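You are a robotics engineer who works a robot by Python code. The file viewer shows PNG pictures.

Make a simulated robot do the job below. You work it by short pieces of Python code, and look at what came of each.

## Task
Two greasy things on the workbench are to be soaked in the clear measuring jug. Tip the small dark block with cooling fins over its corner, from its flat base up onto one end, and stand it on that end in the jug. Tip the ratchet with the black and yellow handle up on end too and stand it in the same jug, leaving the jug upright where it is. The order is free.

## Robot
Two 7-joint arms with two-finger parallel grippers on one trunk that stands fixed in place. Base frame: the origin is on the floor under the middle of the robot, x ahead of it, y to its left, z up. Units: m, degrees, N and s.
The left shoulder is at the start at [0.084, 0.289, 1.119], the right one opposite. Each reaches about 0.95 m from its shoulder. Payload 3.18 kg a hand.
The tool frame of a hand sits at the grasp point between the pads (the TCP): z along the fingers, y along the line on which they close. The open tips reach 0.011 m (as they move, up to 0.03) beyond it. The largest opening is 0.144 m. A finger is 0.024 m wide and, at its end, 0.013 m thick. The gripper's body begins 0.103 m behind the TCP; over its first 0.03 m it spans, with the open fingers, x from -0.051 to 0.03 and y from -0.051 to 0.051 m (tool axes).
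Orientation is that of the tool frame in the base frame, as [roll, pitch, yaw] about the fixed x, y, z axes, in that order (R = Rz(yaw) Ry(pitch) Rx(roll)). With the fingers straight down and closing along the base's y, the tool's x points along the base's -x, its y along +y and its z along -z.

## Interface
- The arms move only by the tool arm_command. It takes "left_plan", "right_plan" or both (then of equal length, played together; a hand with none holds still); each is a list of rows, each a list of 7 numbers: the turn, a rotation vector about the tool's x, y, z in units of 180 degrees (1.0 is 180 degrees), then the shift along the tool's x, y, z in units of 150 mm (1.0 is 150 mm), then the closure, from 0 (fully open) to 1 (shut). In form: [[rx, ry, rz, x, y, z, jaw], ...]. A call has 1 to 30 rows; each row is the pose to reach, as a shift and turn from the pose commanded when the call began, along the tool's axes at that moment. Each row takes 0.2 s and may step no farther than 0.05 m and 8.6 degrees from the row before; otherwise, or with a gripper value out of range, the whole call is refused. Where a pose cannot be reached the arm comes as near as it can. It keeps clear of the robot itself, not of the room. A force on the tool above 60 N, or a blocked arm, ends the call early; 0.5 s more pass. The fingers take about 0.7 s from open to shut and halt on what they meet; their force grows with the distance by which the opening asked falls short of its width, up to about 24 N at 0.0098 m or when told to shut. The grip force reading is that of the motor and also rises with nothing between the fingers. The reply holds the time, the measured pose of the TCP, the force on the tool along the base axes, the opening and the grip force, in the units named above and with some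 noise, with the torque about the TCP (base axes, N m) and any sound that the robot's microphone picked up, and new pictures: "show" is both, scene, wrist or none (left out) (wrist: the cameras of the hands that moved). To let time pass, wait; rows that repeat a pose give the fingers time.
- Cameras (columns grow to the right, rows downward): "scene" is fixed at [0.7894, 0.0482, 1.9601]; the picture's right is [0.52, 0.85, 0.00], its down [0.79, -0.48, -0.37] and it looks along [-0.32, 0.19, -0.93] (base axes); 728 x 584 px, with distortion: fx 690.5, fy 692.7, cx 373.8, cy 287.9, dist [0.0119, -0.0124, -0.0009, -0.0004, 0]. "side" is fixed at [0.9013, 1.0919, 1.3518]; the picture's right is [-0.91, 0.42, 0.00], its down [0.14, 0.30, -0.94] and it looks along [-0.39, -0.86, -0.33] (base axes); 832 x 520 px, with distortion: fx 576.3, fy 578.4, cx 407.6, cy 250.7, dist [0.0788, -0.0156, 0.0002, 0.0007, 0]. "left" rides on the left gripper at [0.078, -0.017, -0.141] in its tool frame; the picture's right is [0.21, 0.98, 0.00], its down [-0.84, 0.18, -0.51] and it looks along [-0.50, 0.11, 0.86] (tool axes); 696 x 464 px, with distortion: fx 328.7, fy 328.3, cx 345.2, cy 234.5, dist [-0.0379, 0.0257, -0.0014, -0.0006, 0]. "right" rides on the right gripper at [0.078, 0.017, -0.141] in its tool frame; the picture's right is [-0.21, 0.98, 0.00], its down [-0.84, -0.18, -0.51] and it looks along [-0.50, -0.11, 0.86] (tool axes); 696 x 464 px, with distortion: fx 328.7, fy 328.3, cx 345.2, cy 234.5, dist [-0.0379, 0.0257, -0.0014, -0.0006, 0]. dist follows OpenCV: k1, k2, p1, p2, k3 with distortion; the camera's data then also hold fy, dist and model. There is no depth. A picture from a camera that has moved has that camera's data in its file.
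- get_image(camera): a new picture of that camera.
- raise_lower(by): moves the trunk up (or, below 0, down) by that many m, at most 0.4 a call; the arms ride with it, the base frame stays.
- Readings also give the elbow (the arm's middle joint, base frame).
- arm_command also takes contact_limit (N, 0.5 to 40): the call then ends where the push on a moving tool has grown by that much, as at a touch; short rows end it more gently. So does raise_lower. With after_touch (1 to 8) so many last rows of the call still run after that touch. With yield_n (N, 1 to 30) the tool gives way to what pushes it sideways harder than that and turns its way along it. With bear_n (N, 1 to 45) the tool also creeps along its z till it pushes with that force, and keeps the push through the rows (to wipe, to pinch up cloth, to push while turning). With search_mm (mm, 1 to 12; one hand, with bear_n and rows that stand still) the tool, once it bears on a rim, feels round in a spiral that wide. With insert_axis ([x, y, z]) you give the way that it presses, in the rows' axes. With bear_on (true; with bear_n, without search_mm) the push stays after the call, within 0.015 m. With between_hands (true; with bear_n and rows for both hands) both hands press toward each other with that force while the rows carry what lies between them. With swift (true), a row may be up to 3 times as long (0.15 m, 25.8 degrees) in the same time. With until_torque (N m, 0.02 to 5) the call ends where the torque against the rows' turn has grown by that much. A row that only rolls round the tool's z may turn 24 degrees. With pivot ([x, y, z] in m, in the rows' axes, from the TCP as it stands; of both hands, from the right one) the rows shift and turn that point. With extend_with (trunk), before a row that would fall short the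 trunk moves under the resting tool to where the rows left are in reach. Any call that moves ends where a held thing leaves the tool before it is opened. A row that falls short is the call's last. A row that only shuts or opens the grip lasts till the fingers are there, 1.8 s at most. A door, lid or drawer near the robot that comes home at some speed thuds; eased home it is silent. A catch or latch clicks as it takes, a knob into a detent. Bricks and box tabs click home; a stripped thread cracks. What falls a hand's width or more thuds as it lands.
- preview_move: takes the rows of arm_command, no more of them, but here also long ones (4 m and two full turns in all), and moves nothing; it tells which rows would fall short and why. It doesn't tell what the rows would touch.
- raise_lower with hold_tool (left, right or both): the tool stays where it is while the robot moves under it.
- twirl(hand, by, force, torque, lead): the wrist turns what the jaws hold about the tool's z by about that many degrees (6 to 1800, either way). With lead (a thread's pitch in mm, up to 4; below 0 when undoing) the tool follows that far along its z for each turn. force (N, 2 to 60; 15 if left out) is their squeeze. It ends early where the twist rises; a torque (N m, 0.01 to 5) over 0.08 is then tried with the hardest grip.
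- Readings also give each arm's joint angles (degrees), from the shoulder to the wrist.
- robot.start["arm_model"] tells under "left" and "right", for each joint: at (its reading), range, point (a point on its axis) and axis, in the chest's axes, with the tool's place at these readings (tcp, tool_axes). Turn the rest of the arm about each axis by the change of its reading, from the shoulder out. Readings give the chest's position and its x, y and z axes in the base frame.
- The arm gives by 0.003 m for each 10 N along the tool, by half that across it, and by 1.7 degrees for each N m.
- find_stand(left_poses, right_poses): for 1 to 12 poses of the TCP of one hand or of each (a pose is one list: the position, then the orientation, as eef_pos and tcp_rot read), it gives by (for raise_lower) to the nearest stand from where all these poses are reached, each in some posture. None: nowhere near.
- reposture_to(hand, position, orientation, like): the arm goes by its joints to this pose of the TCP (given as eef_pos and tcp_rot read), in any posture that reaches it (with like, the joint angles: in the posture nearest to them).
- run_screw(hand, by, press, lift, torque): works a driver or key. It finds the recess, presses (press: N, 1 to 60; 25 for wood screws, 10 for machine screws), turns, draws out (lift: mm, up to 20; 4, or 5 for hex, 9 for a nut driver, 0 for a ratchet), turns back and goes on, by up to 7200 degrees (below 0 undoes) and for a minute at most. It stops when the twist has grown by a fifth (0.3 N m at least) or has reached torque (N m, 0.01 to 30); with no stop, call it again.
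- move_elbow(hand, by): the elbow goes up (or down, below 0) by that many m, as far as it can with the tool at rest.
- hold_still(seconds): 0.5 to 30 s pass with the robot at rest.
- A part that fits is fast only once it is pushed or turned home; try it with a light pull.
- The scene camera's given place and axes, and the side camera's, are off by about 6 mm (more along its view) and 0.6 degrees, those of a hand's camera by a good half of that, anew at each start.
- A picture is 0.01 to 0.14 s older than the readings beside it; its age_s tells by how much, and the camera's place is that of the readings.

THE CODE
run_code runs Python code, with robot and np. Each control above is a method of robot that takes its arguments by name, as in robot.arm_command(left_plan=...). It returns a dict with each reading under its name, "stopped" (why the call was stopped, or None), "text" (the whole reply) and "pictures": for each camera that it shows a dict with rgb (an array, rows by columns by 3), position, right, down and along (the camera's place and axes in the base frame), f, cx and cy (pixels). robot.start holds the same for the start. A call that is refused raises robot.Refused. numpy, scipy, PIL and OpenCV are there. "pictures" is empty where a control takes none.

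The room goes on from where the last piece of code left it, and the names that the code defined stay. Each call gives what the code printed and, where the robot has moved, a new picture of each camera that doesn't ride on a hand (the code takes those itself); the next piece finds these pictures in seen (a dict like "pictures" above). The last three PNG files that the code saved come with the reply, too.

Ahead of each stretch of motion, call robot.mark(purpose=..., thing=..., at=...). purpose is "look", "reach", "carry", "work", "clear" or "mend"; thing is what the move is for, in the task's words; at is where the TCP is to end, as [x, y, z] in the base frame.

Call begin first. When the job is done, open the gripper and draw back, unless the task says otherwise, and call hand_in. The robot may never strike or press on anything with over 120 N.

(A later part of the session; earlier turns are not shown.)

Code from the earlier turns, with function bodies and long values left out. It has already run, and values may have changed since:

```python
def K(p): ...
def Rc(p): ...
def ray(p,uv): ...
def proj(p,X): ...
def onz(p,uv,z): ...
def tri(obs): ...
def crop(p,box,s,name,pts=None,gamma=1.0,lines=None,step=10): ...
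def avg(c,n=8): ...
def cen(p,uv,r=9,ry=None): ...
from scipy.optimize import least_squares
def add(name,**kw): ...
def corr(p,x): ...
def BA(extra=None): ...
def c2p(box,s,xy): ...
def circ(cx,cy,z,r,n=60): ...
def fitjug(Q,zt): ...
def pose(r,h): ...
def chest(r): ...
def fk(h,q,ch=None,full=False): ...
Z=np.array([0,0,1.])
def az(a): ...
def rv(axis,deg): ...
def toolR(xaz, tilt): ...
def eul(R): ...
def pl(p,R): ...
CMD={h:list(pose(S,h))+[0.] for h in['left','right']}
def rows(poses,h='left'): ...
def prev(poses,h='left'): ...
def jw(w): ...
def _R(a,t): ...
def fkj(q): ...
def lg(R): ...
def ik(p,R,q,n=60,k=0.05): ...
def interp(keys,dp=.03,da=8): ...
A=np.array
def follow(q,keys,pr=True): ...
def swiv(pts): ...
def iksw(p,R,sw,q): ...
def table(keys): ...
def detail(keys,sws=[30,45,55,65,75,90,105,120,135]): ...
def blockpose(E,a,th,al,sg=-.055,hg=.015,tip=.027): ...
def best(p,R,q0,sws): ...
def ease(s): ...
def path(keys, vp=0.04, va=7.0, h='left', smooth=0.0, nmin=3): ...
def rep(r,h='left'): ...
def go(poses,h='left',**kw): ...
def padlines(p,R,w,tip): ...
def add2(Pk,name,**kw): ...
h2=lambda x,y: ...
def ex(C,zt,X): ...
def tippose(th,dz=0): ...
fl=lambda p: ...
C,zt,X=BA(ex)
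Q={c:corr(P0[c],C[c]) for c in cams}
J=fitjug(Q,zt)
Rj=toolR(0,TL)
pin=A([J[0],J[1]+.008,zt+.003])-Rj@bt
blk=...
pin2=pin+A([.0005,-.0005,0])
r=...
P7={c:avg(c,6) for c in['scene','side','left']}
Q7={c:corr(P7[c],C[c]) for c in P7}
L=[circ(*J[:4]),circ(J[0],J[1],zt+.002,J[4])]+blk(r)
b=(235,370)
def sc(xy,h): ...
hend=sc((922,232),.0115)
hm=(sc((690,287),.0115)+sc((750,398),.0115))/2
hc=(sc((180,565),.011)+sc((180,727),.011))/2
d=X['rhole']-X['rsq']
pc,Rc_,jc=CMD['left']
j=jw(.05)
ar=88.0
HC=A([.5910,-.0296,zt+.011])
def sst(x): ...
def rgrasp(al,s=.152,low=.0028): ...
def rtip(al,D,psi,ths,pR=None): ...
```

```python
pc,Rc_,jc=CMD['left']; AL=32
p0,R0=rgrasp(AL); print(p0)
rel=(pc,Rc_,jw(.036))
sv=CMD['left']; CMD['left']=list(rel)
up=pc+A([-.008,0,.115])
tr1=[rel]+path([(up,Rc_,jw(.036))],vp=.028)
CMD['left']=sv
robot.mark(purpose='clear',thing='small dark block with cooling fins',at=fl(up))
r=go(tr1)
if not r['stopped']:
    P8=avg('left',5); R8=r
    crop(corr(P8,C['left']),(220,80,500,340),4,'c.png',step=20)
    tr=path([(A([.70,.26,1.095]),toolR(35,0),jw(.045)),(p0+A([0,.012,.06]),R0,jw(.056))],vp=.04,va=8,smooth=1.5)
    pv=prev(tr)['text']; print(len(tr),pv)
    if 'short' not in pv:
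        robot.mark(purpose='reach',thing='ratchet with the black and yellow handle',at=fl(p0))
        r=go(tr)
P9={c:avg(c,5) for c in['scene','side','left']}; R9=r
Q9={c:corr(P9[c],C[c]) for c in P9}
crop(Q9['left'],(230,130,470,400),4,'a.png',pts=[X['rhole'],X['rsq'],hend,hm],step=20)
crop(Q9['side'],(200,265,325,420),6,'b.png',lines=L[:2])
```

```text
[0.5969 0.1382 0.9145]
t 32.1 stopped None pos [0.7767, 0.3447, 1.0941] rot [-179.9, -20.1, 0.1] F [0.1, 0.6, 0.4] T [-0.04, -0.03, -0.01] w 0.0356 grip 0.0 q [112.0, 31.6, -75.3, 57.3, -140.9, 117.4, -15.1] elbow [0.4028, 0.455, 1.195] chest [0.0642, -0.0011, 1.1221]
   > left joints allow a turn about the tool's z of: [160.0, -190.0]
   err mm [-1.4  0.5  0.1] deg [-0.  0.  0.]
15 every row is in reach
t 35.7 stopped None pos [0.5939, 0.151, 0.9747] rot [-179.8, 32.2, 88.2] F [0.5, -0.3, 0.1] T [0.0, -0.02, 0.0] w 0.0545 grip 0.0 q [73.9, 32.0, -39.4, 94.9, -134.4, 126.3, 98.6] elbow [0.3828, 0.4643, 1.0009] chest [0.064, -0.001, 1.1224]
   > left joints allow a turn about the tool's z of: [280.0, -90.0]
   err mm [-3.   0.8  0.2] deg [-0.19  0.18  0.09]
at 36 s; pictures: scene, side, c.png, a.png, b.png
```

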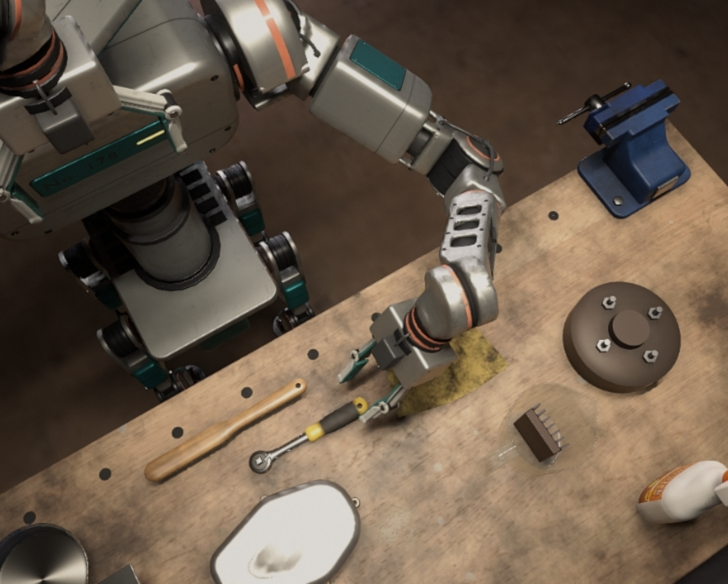

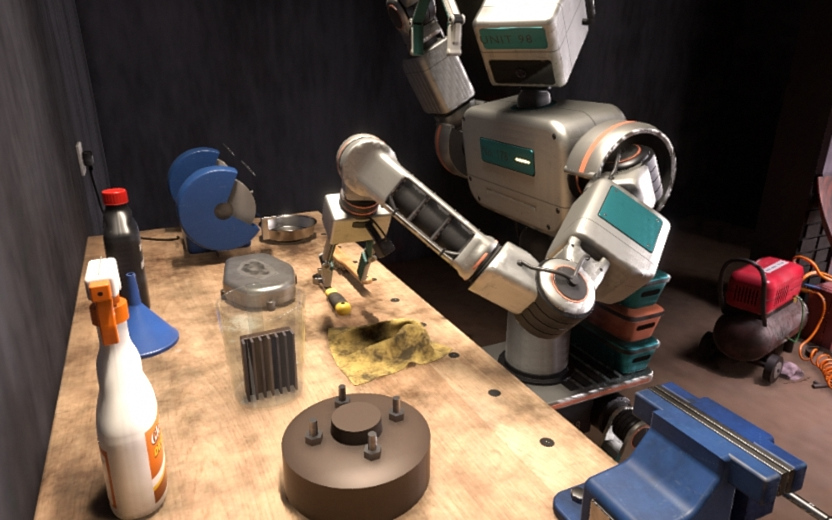

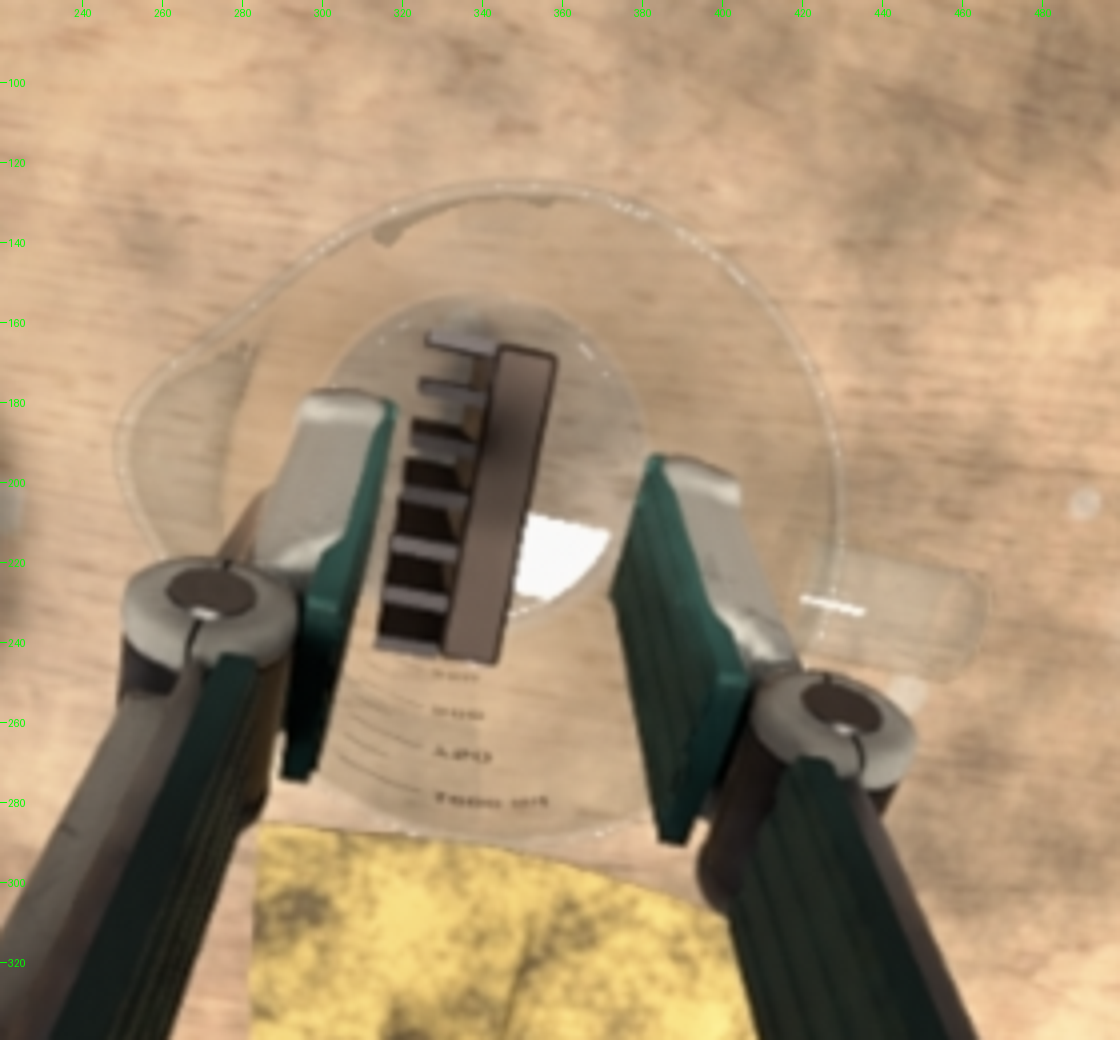

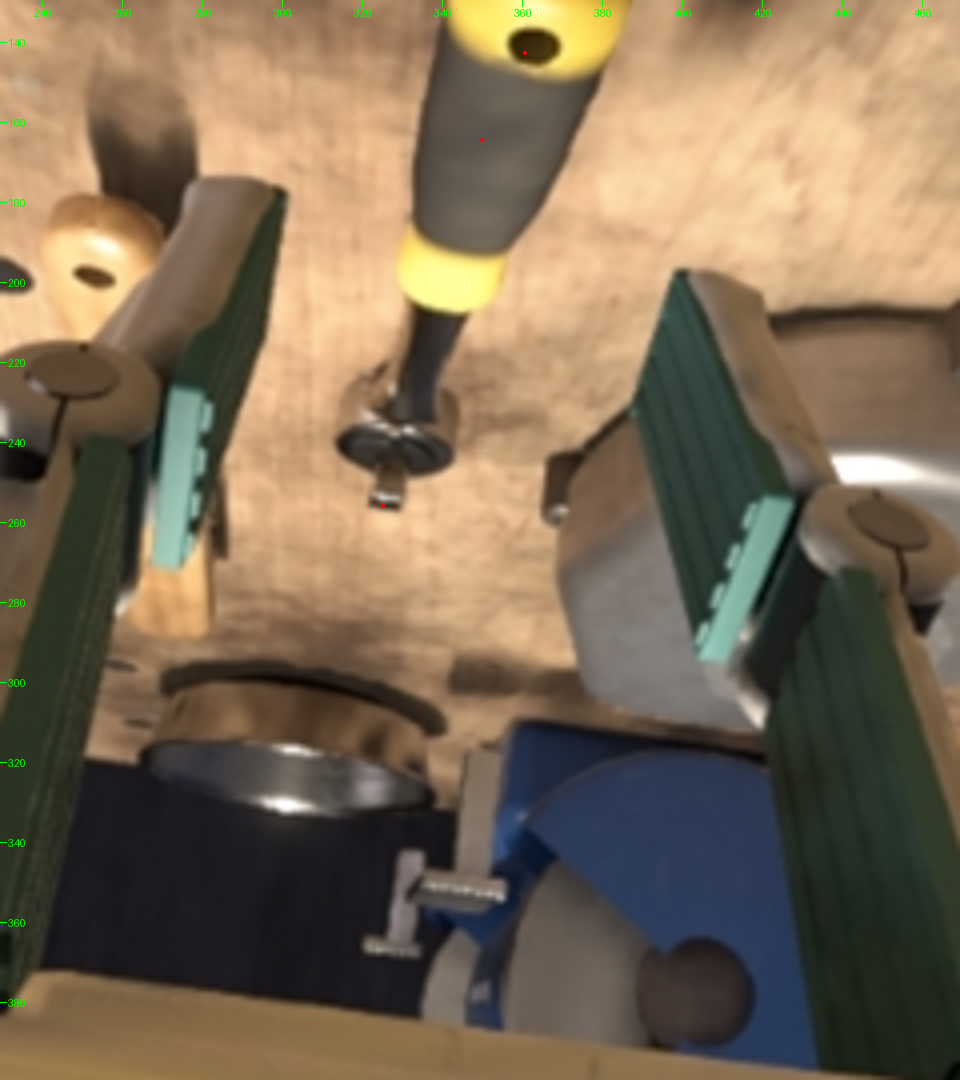

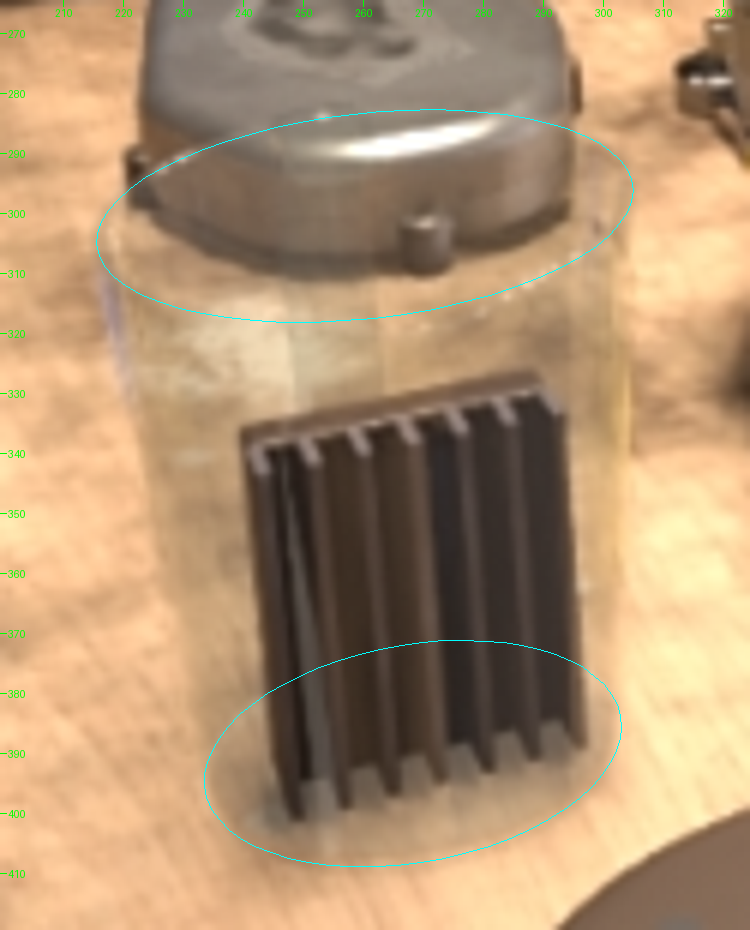

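```python
rh=onz(Q9['left'],(362.8,141),X['rhole'][2]); print(rh,X['rhole'])
q=A(R9['left_joint angles']); sw=swiv(fkj(q)[3]); q2,e=iksw(p0,R0,sw+4,q); print(sw,fkj(q2)[3][3],onz(Q['scene'],(480,225),zt))
p0c=p0+A([.002,0,0])
tr=path([(p0c,R0,jw(.046))],vp=.016)+[(p0c,R0,jw(.01))]
pv=prev(tr)['text']; print(len(tr),pv)
if 'short' not in pv and fkj(q2)[3][3][2]>.945:
    robot.mark(purpose='reach',thing='ratchet with the black and yellow handle',at=fl(p0c))
    r=go(tr)
    P10={c:avg(c,5) for c in['scene','side','left']}; R10=r
    Q10={c:corr(P10[c],C[c]) for c in P10}
    crop(Q10['left'],(250,140,450,360),5,'a.png',pts=[X['rhole'],X['rsq'],hend,hm],step=20)
    crop(Q10['side'],(300,240,400,330),9,'b.png')
```

```text
[0.5982 0.142  0.9036] [0.5973 0.1402 0.9036]
130.89212481149514 [0.3697 0.4469 0.9562] [0.4336 0.4816 0.8799]
7 every row is in reach
t 37.8 stopped None pos [0.5968, 0.1387, 0.9145] rot [-179.5, 32.2, 88.3] F [-0.3, -0.7, -0.7] T [0.08, -0.01, 0.05] w 0.029 grip 23.7 q [67.6, 31.0, -40.2, 95.2, -135.8, 120.4, 99.1] elbow [0.3684, 0.4587, 0.9674] chest [0.0641, -0.0011, 1.1224]
   > left joints allow a turn about the tool's z of: [280.0, -90.0]
   err mm [-2.1  0.5  0. ] deg [-0.19  0.43  0.03]
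at 38 s; pictures: scene, side, a.png, b.png
```

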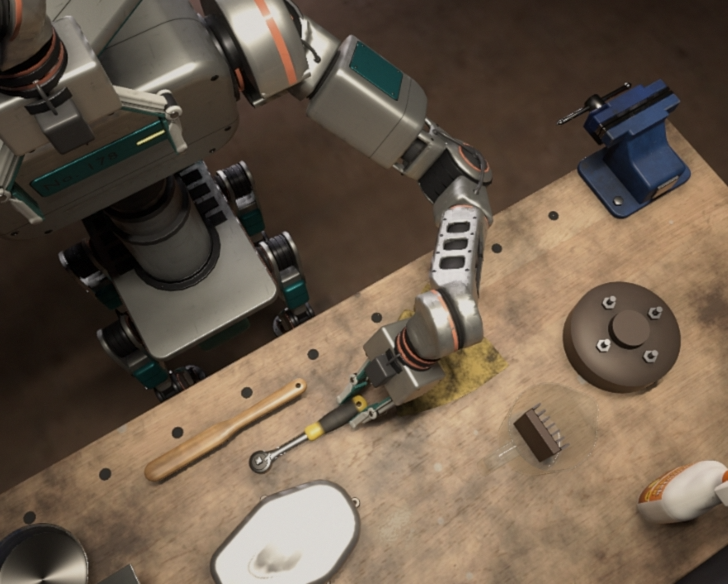

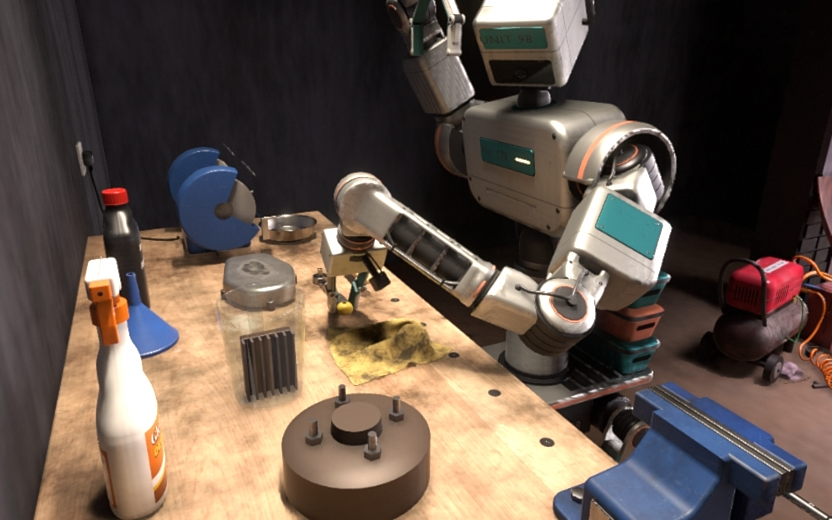

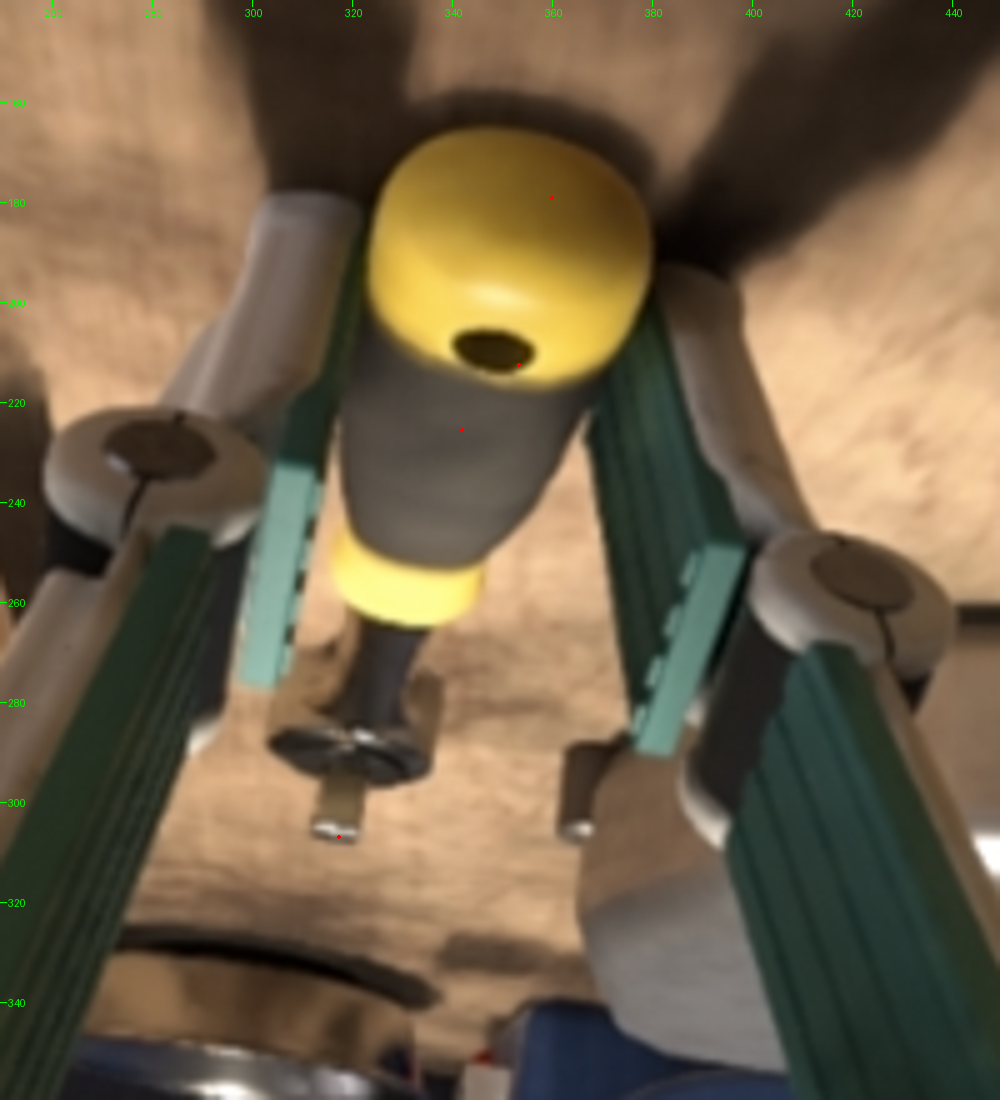

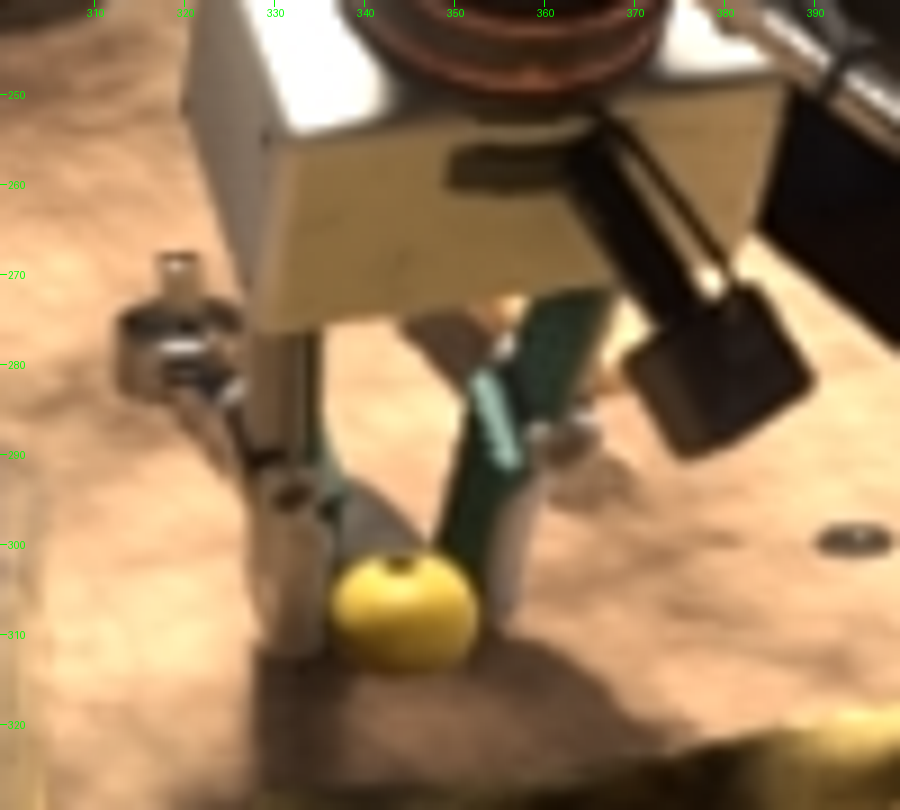

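```python
pm,Rm=pose(R10,'left'); pc,Rc_,jc=CMD['left']
ht=Rm.T@(HC-pm); Hc=pc+Rc_@ht
def rtip(D,psi,ths):
    out=[]
    for th in ths:
        t=np.radians(th); a=ar+(psi-ar)*sst((th-20)/75)/sst(70/75)
        R=rv(Z,a-ar)@rv(np.cross(az(ar),Z),th)@Rc_
        h=Hc+az(ar)*D*sst(th/70); h[2]=Hc[2]-.011+.016*np.sin(t)+.011*np.cos(t)-.001*np.sin(2*t)
        out.append((h-R@ht,R,jc))
    return out
n=22; v=np.minimum(1,np.minimum(np.arange(1,n+1)/3.,np.arange(n,0,-1)/3.)); ths=np.cumsum(v)/v.sum()*90
tt=rtip(.10,30,ths)
st=[(np.linalg.norm(b[0]-a[0]),np.degrees(np.linalg.norm(lg(b[1]@a[1].T)))) for a,b in zip(tt[:-1],tt[1:])]; print(np.max(st,0))
print(prev(tt)['text'])
for k in [0,.03]:
    q=A(R10['left_joint angles'])
    for i,(p,R,_) in enumerate(tt):
        q,e,pts=ik(p,R,q,10,k)
        if i%3==0: print(k,round(ths[i]),p.round(3),q.round(),round(e,3),pts[3].round(3),pts[5].round(3))
```

```text
[0.0139 6.9327]
every row is in reach
0 2 [0.599 0.138 0.919] [  69.   31.  -42.   95. -137.  121.   99.] 0.0 [0.375 0.456 0.977] [0.603 0.265 1.136]
0 14 [0.599 0.138 0.956] [  82.   29.  -52.   93. -141.  130.  100.] 0.0 [0.405 0.443 1.039] [0.602 0.217 1.194]
0 27 [0.602 0.142 0.994] [  97.   25.  -66.   88. -145.  140.   95.] 0.0 [0.425 0.419 1.115] [0.604 0.164 1.244]
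0 40 [0.62  0.141 1.025] [ 109.   19.  -80.   79. -146.  144.   81.] 0.0 [0.432 0.377 1.186] [0.612 0.105 1.273]
0 54 [0.632 0.127 1.048] [ 118.   12.  -91.   78. -147.  143.   69.] 0.0 [0.428 0.336 1.231] [0.589 0.044 1.281]
0 68 [0.625 0.1   1.062] [ 122.    9.  -95.   87. -152.  140.   65.] 0.0 [0.421 0.314 1.256] [ 0.526 -0.006  1.267]
0 81 [0.599 0.071 1.067] [ 126.    6.  -99.  100. -159.  138.   69.] 0.0 [0.414 0.297 1.276] [ 0.443 -0.036  1.231]
0 90 [0.576 0.058 1.064] [ 128.    3. -103.  108. -164.  140.   73.] 0.0 [0.407 0.275 1.29 ] [ 0.391 -0.048  1.197]
0.03 2 [0.599 0.138 0.919] [  70.   32.  -44.   95. -134.  119.  101.] 0.0 [0.375 0.462 0.983] [0.603 0.265 1.136]
0.03 14 [0.599 0.138 0.956] [  87.   32.  -60.   93. -131.  122.  105.] 0.0 [0.403 0.457 1.065] [0.602 0.217 1.194]
0.03 27 [0.602 0.142 0.994] [ 104.   28.  -77.   88. -128.  126.  103.] 0.0 [0.418 0.431 1.153] [0.604 0.164 1.244]
0.03 40 [0.62  0.141 1.025] [ 118.   19.  -94.   79. -124.  127.   91.] 0.0 [0.42  0.379 1.231] [0.612 0.105 1.273]
0.03 54 [0.632 0.127 1.048] [ 127.   11. -105.   78. -123.  124.   80.] 0.0 [0.409 0.329 1.281] [0.589 0.044 1.281]
0.03 68 [0.625 0.1   1.062] [ 134.    6. -110.   87. -125.  118.   79.] 0.0 [0.392 0.299 1.315] [ 0.526 -0.006  1.267]
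0.03 81 [0.599 0.071 1.067] [ 139.    2. -113.  100. -131.  114.   87.] 0.0 [0.372 0.274 1.343] [ 0.443 -0.036  1.231]
0.03 90 [0.576 0.058 1.064] [ 143.   -2. -116.  108. -135.  113.   94.] 0.0 [0.356 0.245 1.36 ] [ 0.391 -0.049  1.197]
at 38 s; pictures: scene, side
```

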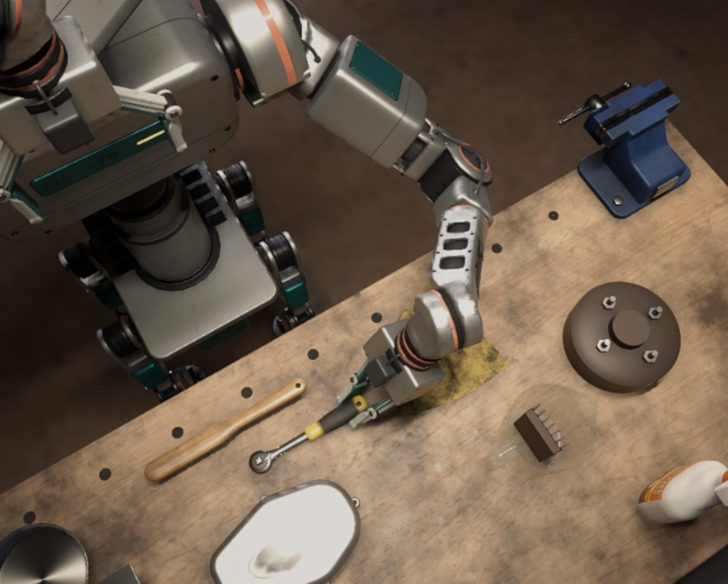

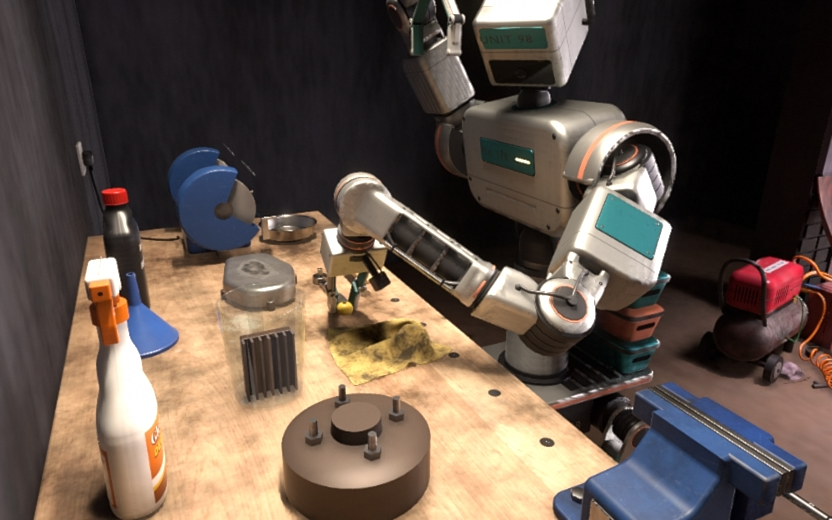

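```python
tt=rtip(.14,33,ths); pv=prev(tt)['text']; print(pv)
if 'short' not in pv:
    robot.mark(purpose='work',thing='ratchet with the black and yellow handle',at=fl(tt[-1][0]))
    r=go(tt)
    P11={c:avg(c,5) for c in['scene','side','left','right']}; R11=r
    Q11={c:corr(P11[c],C[c]) for c in P11}
    Rr_t=Rm.T@np.c_[az(ar-90),az(ar),Z]
    def rat(r):
        p,R=pose(r,'left'); Rr=R@Rr_t; h=p+R@ht
        return [A([[0,0,0],[0,.183,0]])@Rr.T+h,circ(0,0,.008,.0165,30)@Rr.T+h,circ(0,0,-.008,.0165,30)@Rr.T+h,A([[0,0,0],[0,0,.021]])@Rr.T+h]
    crop(Q11['left'],(250,140,450,360),4,'a.png',lines=rat(r),step=20)
    crop(Q11['side'],(280,170,410,330),6,'b.png',lines=rat(r))
    crop(Q11['scene'],(260,330,420,470),6,'c.png',lines=rat(r))
```

```text
every row is in reach
t 42.7 stopped None pos [0.5758, 0.0957, 1.0646] rot [178.2, -58.4, 34.2] F [2.2, -2.2, 6.7] T [-0.23, -0.33, -0.05] w 0.029 grip 24.3 q [138.2, 4.6, -112.2, 112.2, -146.3, 124.1, 89.2] elbow [0.3771, 0.2889, 1.3382] chest [0.0631, -0.0006, 1.1225]
   > left joints allow a turn about the tool's z of: [110.0, -90.0]
   err mm [-1.8 -1.1  1. ] deg [-0.57 -0.86 -0.33]
at 43 s; pictures: scene, side, a.png, b.png, c.png
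```

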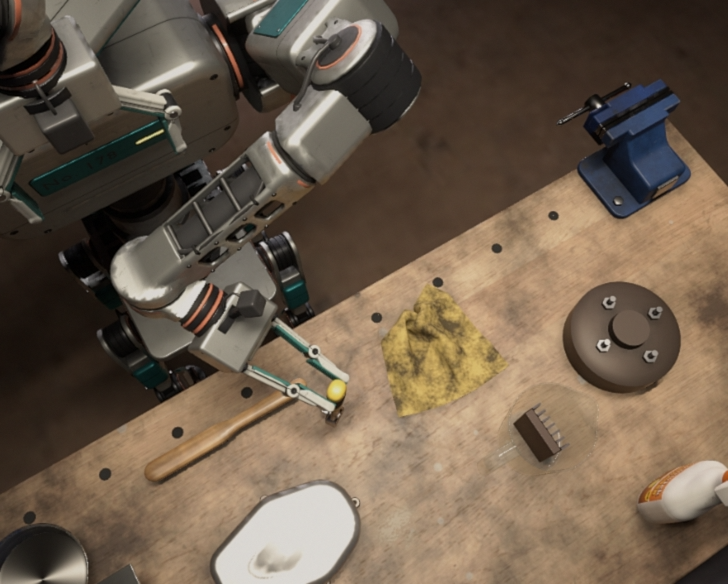

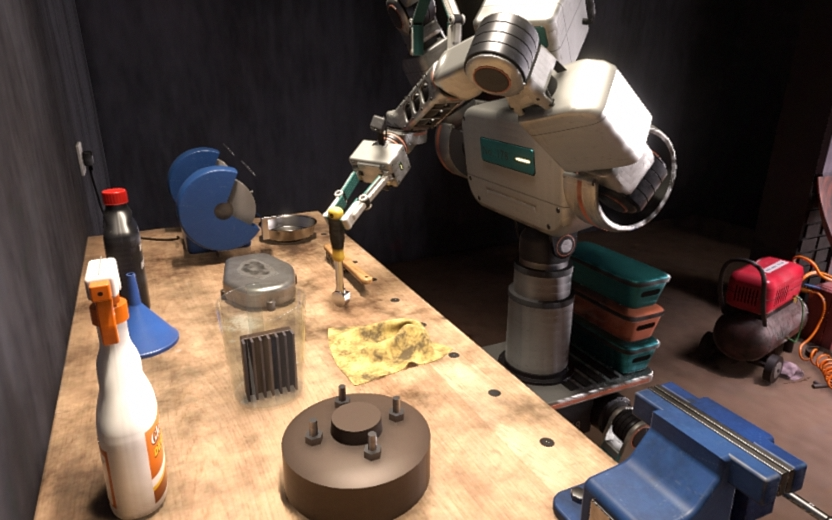

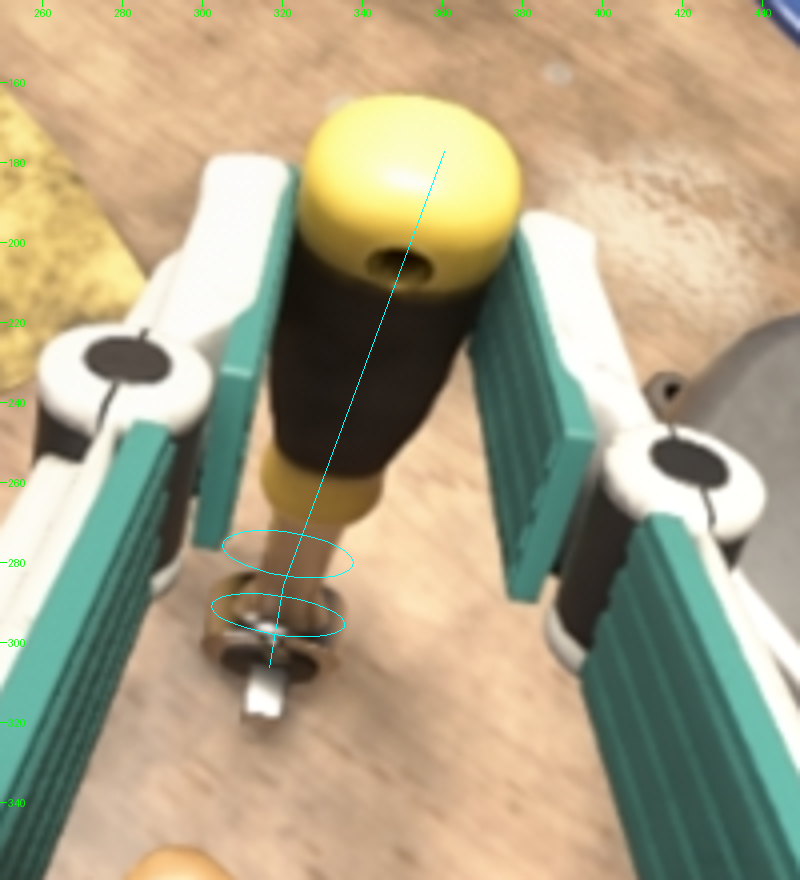

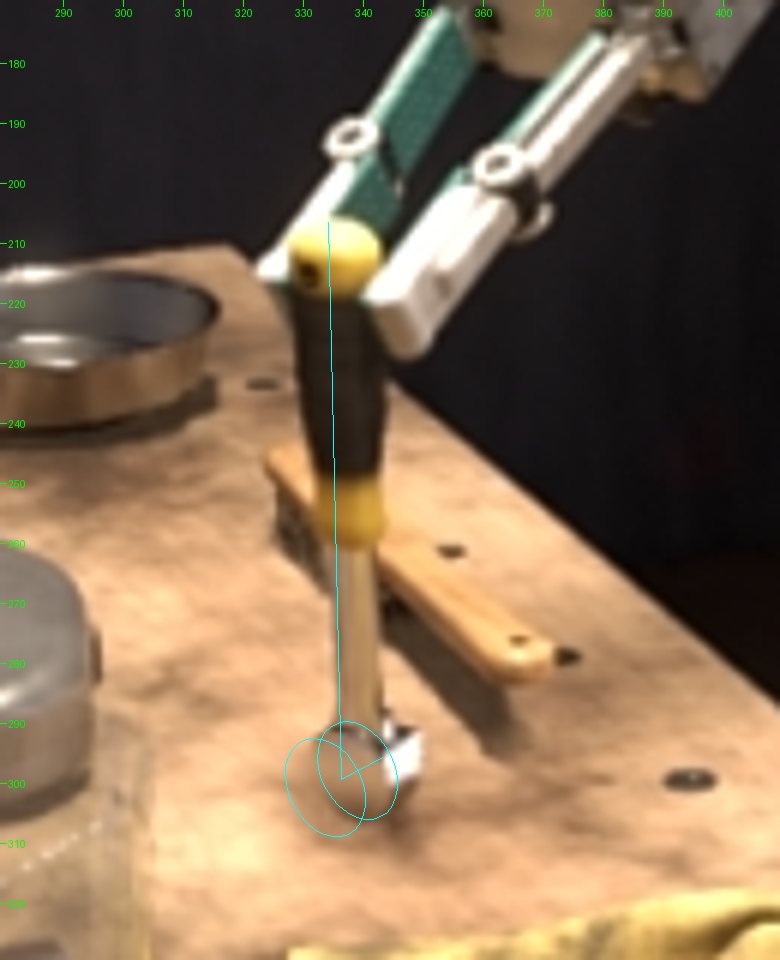

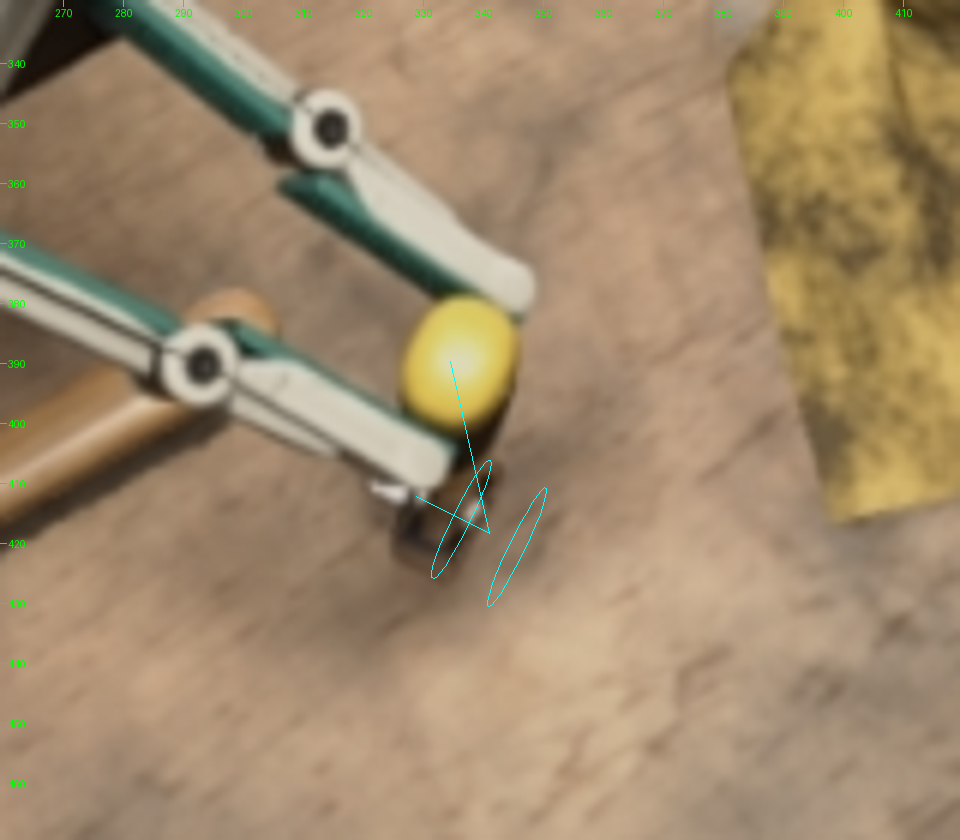

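```python
Q8=corr(P8,C['left']); b8=(220,80)
bt8=[onz(Q8,uv,zt+.094) for uv in c2p(b8,4,[(427,329),(559,354),(499,665),(374,649)])]; print('block top',A(bt8))
def fitc(pts):
    pts=A(pts); s=least_squares(lambda x:np.linalg.norm(pts[:,:2]-x[:2],axis=1)-x[2],[.777,.337,.05]); return s.x,np.round(s.fun*1000,1)
print('rim',fitc([onz(Q8,uv,J[2]) for uv in c2p(b8,4,[(395,208),(520,185),(630,206),(740,282),(820,405),(838,500),(820,635),(590,832),(410,832)])]))
print('floor',fitc([onz(Q8,uv,zt+.004) for uv in c2p(b8,4,[(335,378),(400,312),(480,295),(570,320),(635,395),(650,450),(600,565),(530,618)])]))
sq=tri([(Q11['left'],(315.0,318.0)),(Q11['scene'],(322,409.5)),(Q11['side'],(348.5,294.0))]); print(sq)
p,R=pose(R11,'left'); sqt=R.T@(sq[0]-p); sq0=ht+Rr_t@A([0,0,.021]); print(sqt,sq0)
gp=A([0,0,.028]); d1=sqt-gp; d0=sq0-gp; slip=np.degrees(np.arctan2(d1[0],d1[2])-np.arctan2(d0[0],d0[2])); print('slip',slip)
Ry=rv([0,1,0],slip*.85); ht2=gp+Ry@(ht-gp); Rr2=Ry@Rr_t
def rpose(h,lean,yaw=0):
    Rw=rv([1,0,0],lean)@rv(Z,yaw)@np.c_[[0,-1,0],[0,0,1],[-1,0,0]]; R=Rw@Rr2.T; return (A(h)-R@ht2,R,jc)
keys=[rpose([.605,.12,.915],0,31),rpose([.675,.175,.965],0,22),rpose([.70,.265,1.068],2,8),rpose([.779,.306,1.062],3)]
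tr=path(keys,vp=.032,smooth=1.2); pv=prev(tr+[rpose([.779,.312,.9],8)])['text']; print(len(tr),pv)
for p,R,_ in tr: h=p+R@ht2; print(h.round(3),round(np.linalg.norm(h[:2]-J[:2]),3),(p-.251*R[:,2]).round(3))
```

```text
block top [[0.811  0.3607 0.9739]
 [0.8116 0.3325 0.9739]
 [0.7431 0.3315 0.9739]
 [0.7416 0.3591 0.9739]]
rim (array([0.7782, 0.3391, 0.0591]), array([-0.1,  0.2,  0.3, -0.5, -0.2, -0.2,  0.8, -0.5,  0.2]))
floor (array([0.7805, 0.3378, 0.0466]), array([ 0.3,  0.3, -0.8, -0.4,  0.4,  1.2, -1.5,  0.5]))
(array([0.5705, 0.0897, 0.8956]), [0.0011, 0.0013, 0.0021])
[-0.148  -0.0006  0.082 ] [-0.1411 -0.      0.092 ]
slip -4.351769606896276
14 every row is in reach
[0.596 0.111 0.903] 0.29 [ 0.399 -0.014  1.199]
[0.61  0.123 0.917] 0.272 [ 0.401 -0.     1.206]
[0.63  0.139 0.933] 0.247 [0.414 0.024 1.219]
[0.65  0.155 0.947] 0.222 [0.429 0.049 1.234]
[0.668 0.171 0.962] 0.199 [0.443 0.075 1.248]
[0.679 0.189 0.981] 0.178 [0.449 0.103 1.267]
[0.684 0.208 1.003] 0.159 [0.45  0.132 1.289]
[0.69  0.227 1.025] 0.141 [0.452 0.161 1.31 ]
[0.695 0.246 1.047] 0.123 [0.455 0.191 1.332]
[0.705 0.264 1.063] 0.103 [0.462 0.219 1.349]
[0.727 0.279 1.066] 0.077 [0.483 0.243 1.351]
[0.753 0.292 1.064] 0.051 [0.508 0.266 1.35 ]
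[0.77  0.301 1.063] 0.037 [0.525 0.282 1.349]
[0.779 0.306 1.062] 0.031 [0.534 0.29  1.348]
at 43 s; pictures: scene, side
```

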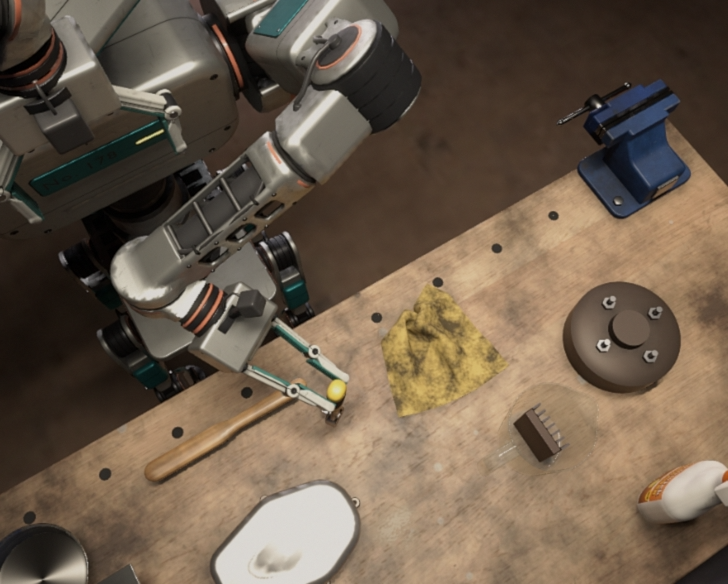

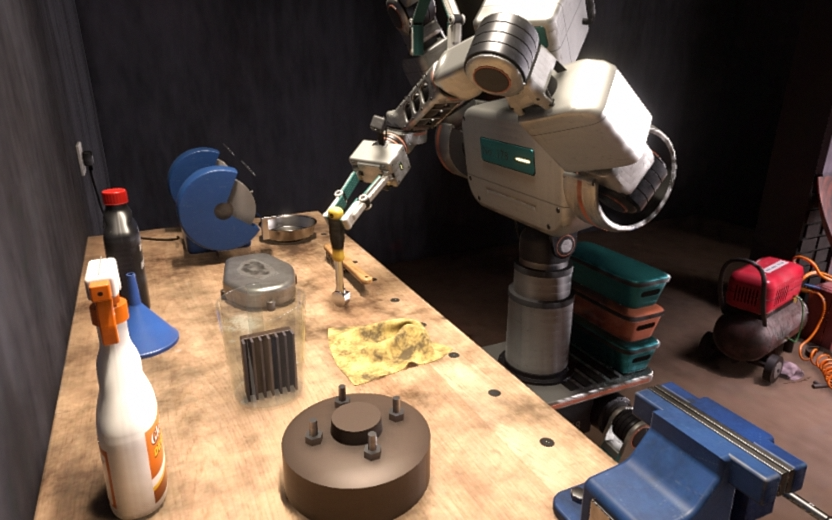

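```python
pc,Rc_,jc=CMD['left']; h0=pc+Rc_@ht2
keys=[rpose(h0+Z*.03,0,32),rpose([.675,.175,.97],0,22),rpose([.70,.265,1.068],2,8),rpose([.779,.307,1.06],3)]
tr=path(keys,vp=.027,smooth=1.2); pv=prev(tr)['text']; print(len(tr),pv)
if 'short' not in pv:
    robot.mark(purpose='carry',thing='ratchet with the black and yellow handle',at=fl(rpose([.779,.312,.9],8)[0]))
    r=go(tr)
    P12={c:avg(c,6) for c in['scene','side','left']}; R12=r
    Q12={c:corr(P12[c],C[c]) for c in P12}
    def rat(r):
        p,R=pose(r,'left'); Rr=R@Rr2; h=p+R@ht2
        return [A([[0,0,0],[0,.183,0]])@Rr.T+h,circ(0,0,.008,.0165,30)@Rr.T+h,circ(0,0,-.008,.0165,30)@Rr.T+h,A([[0,0,0],[0,0,.021]])@Rr.T+h]
    LJ=[circ(.778,.3388,J[2],.0591),A(bt8+bt8[:1])]
    crop(Q12['left'],(230,150,440,380),4,'a.png',lines=rat(r)+LJ,step=20)
    crop(Q12['side'],(190,130,350,420),4,'b.png',lines=rat(r)+LJ,step=20)
    crop(Q12['scene'],(470,365,615,495),7,'c.png',lines=rat(r)+LJ)
```

```text
16 every row is in reach
t 46.5 stopped None pos [0.7545, 0.3002, 1.2248] rot [-173.8, -61.5, -5.1] F [0.0, 0.8, -2.9] T [-0.01, 0.08, 0.02] w 0.029 grip 23.6 q [138.9, 46.3, -107.4, 99.0, -134.5, 73.2, 38.9] elbow [0.3036, 0.5325, 1.2859] chest [0.0647, 0.0004, 1.1225]
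   > left joints allow a turn about the tool's z of: [230.0, -160.0]
   err mm [ 0.   1.9 -1.8] deg [-0.01 -0.12 -0.08]
at 46 s; pictures: scene, side, a.png, b.png, c.png
```

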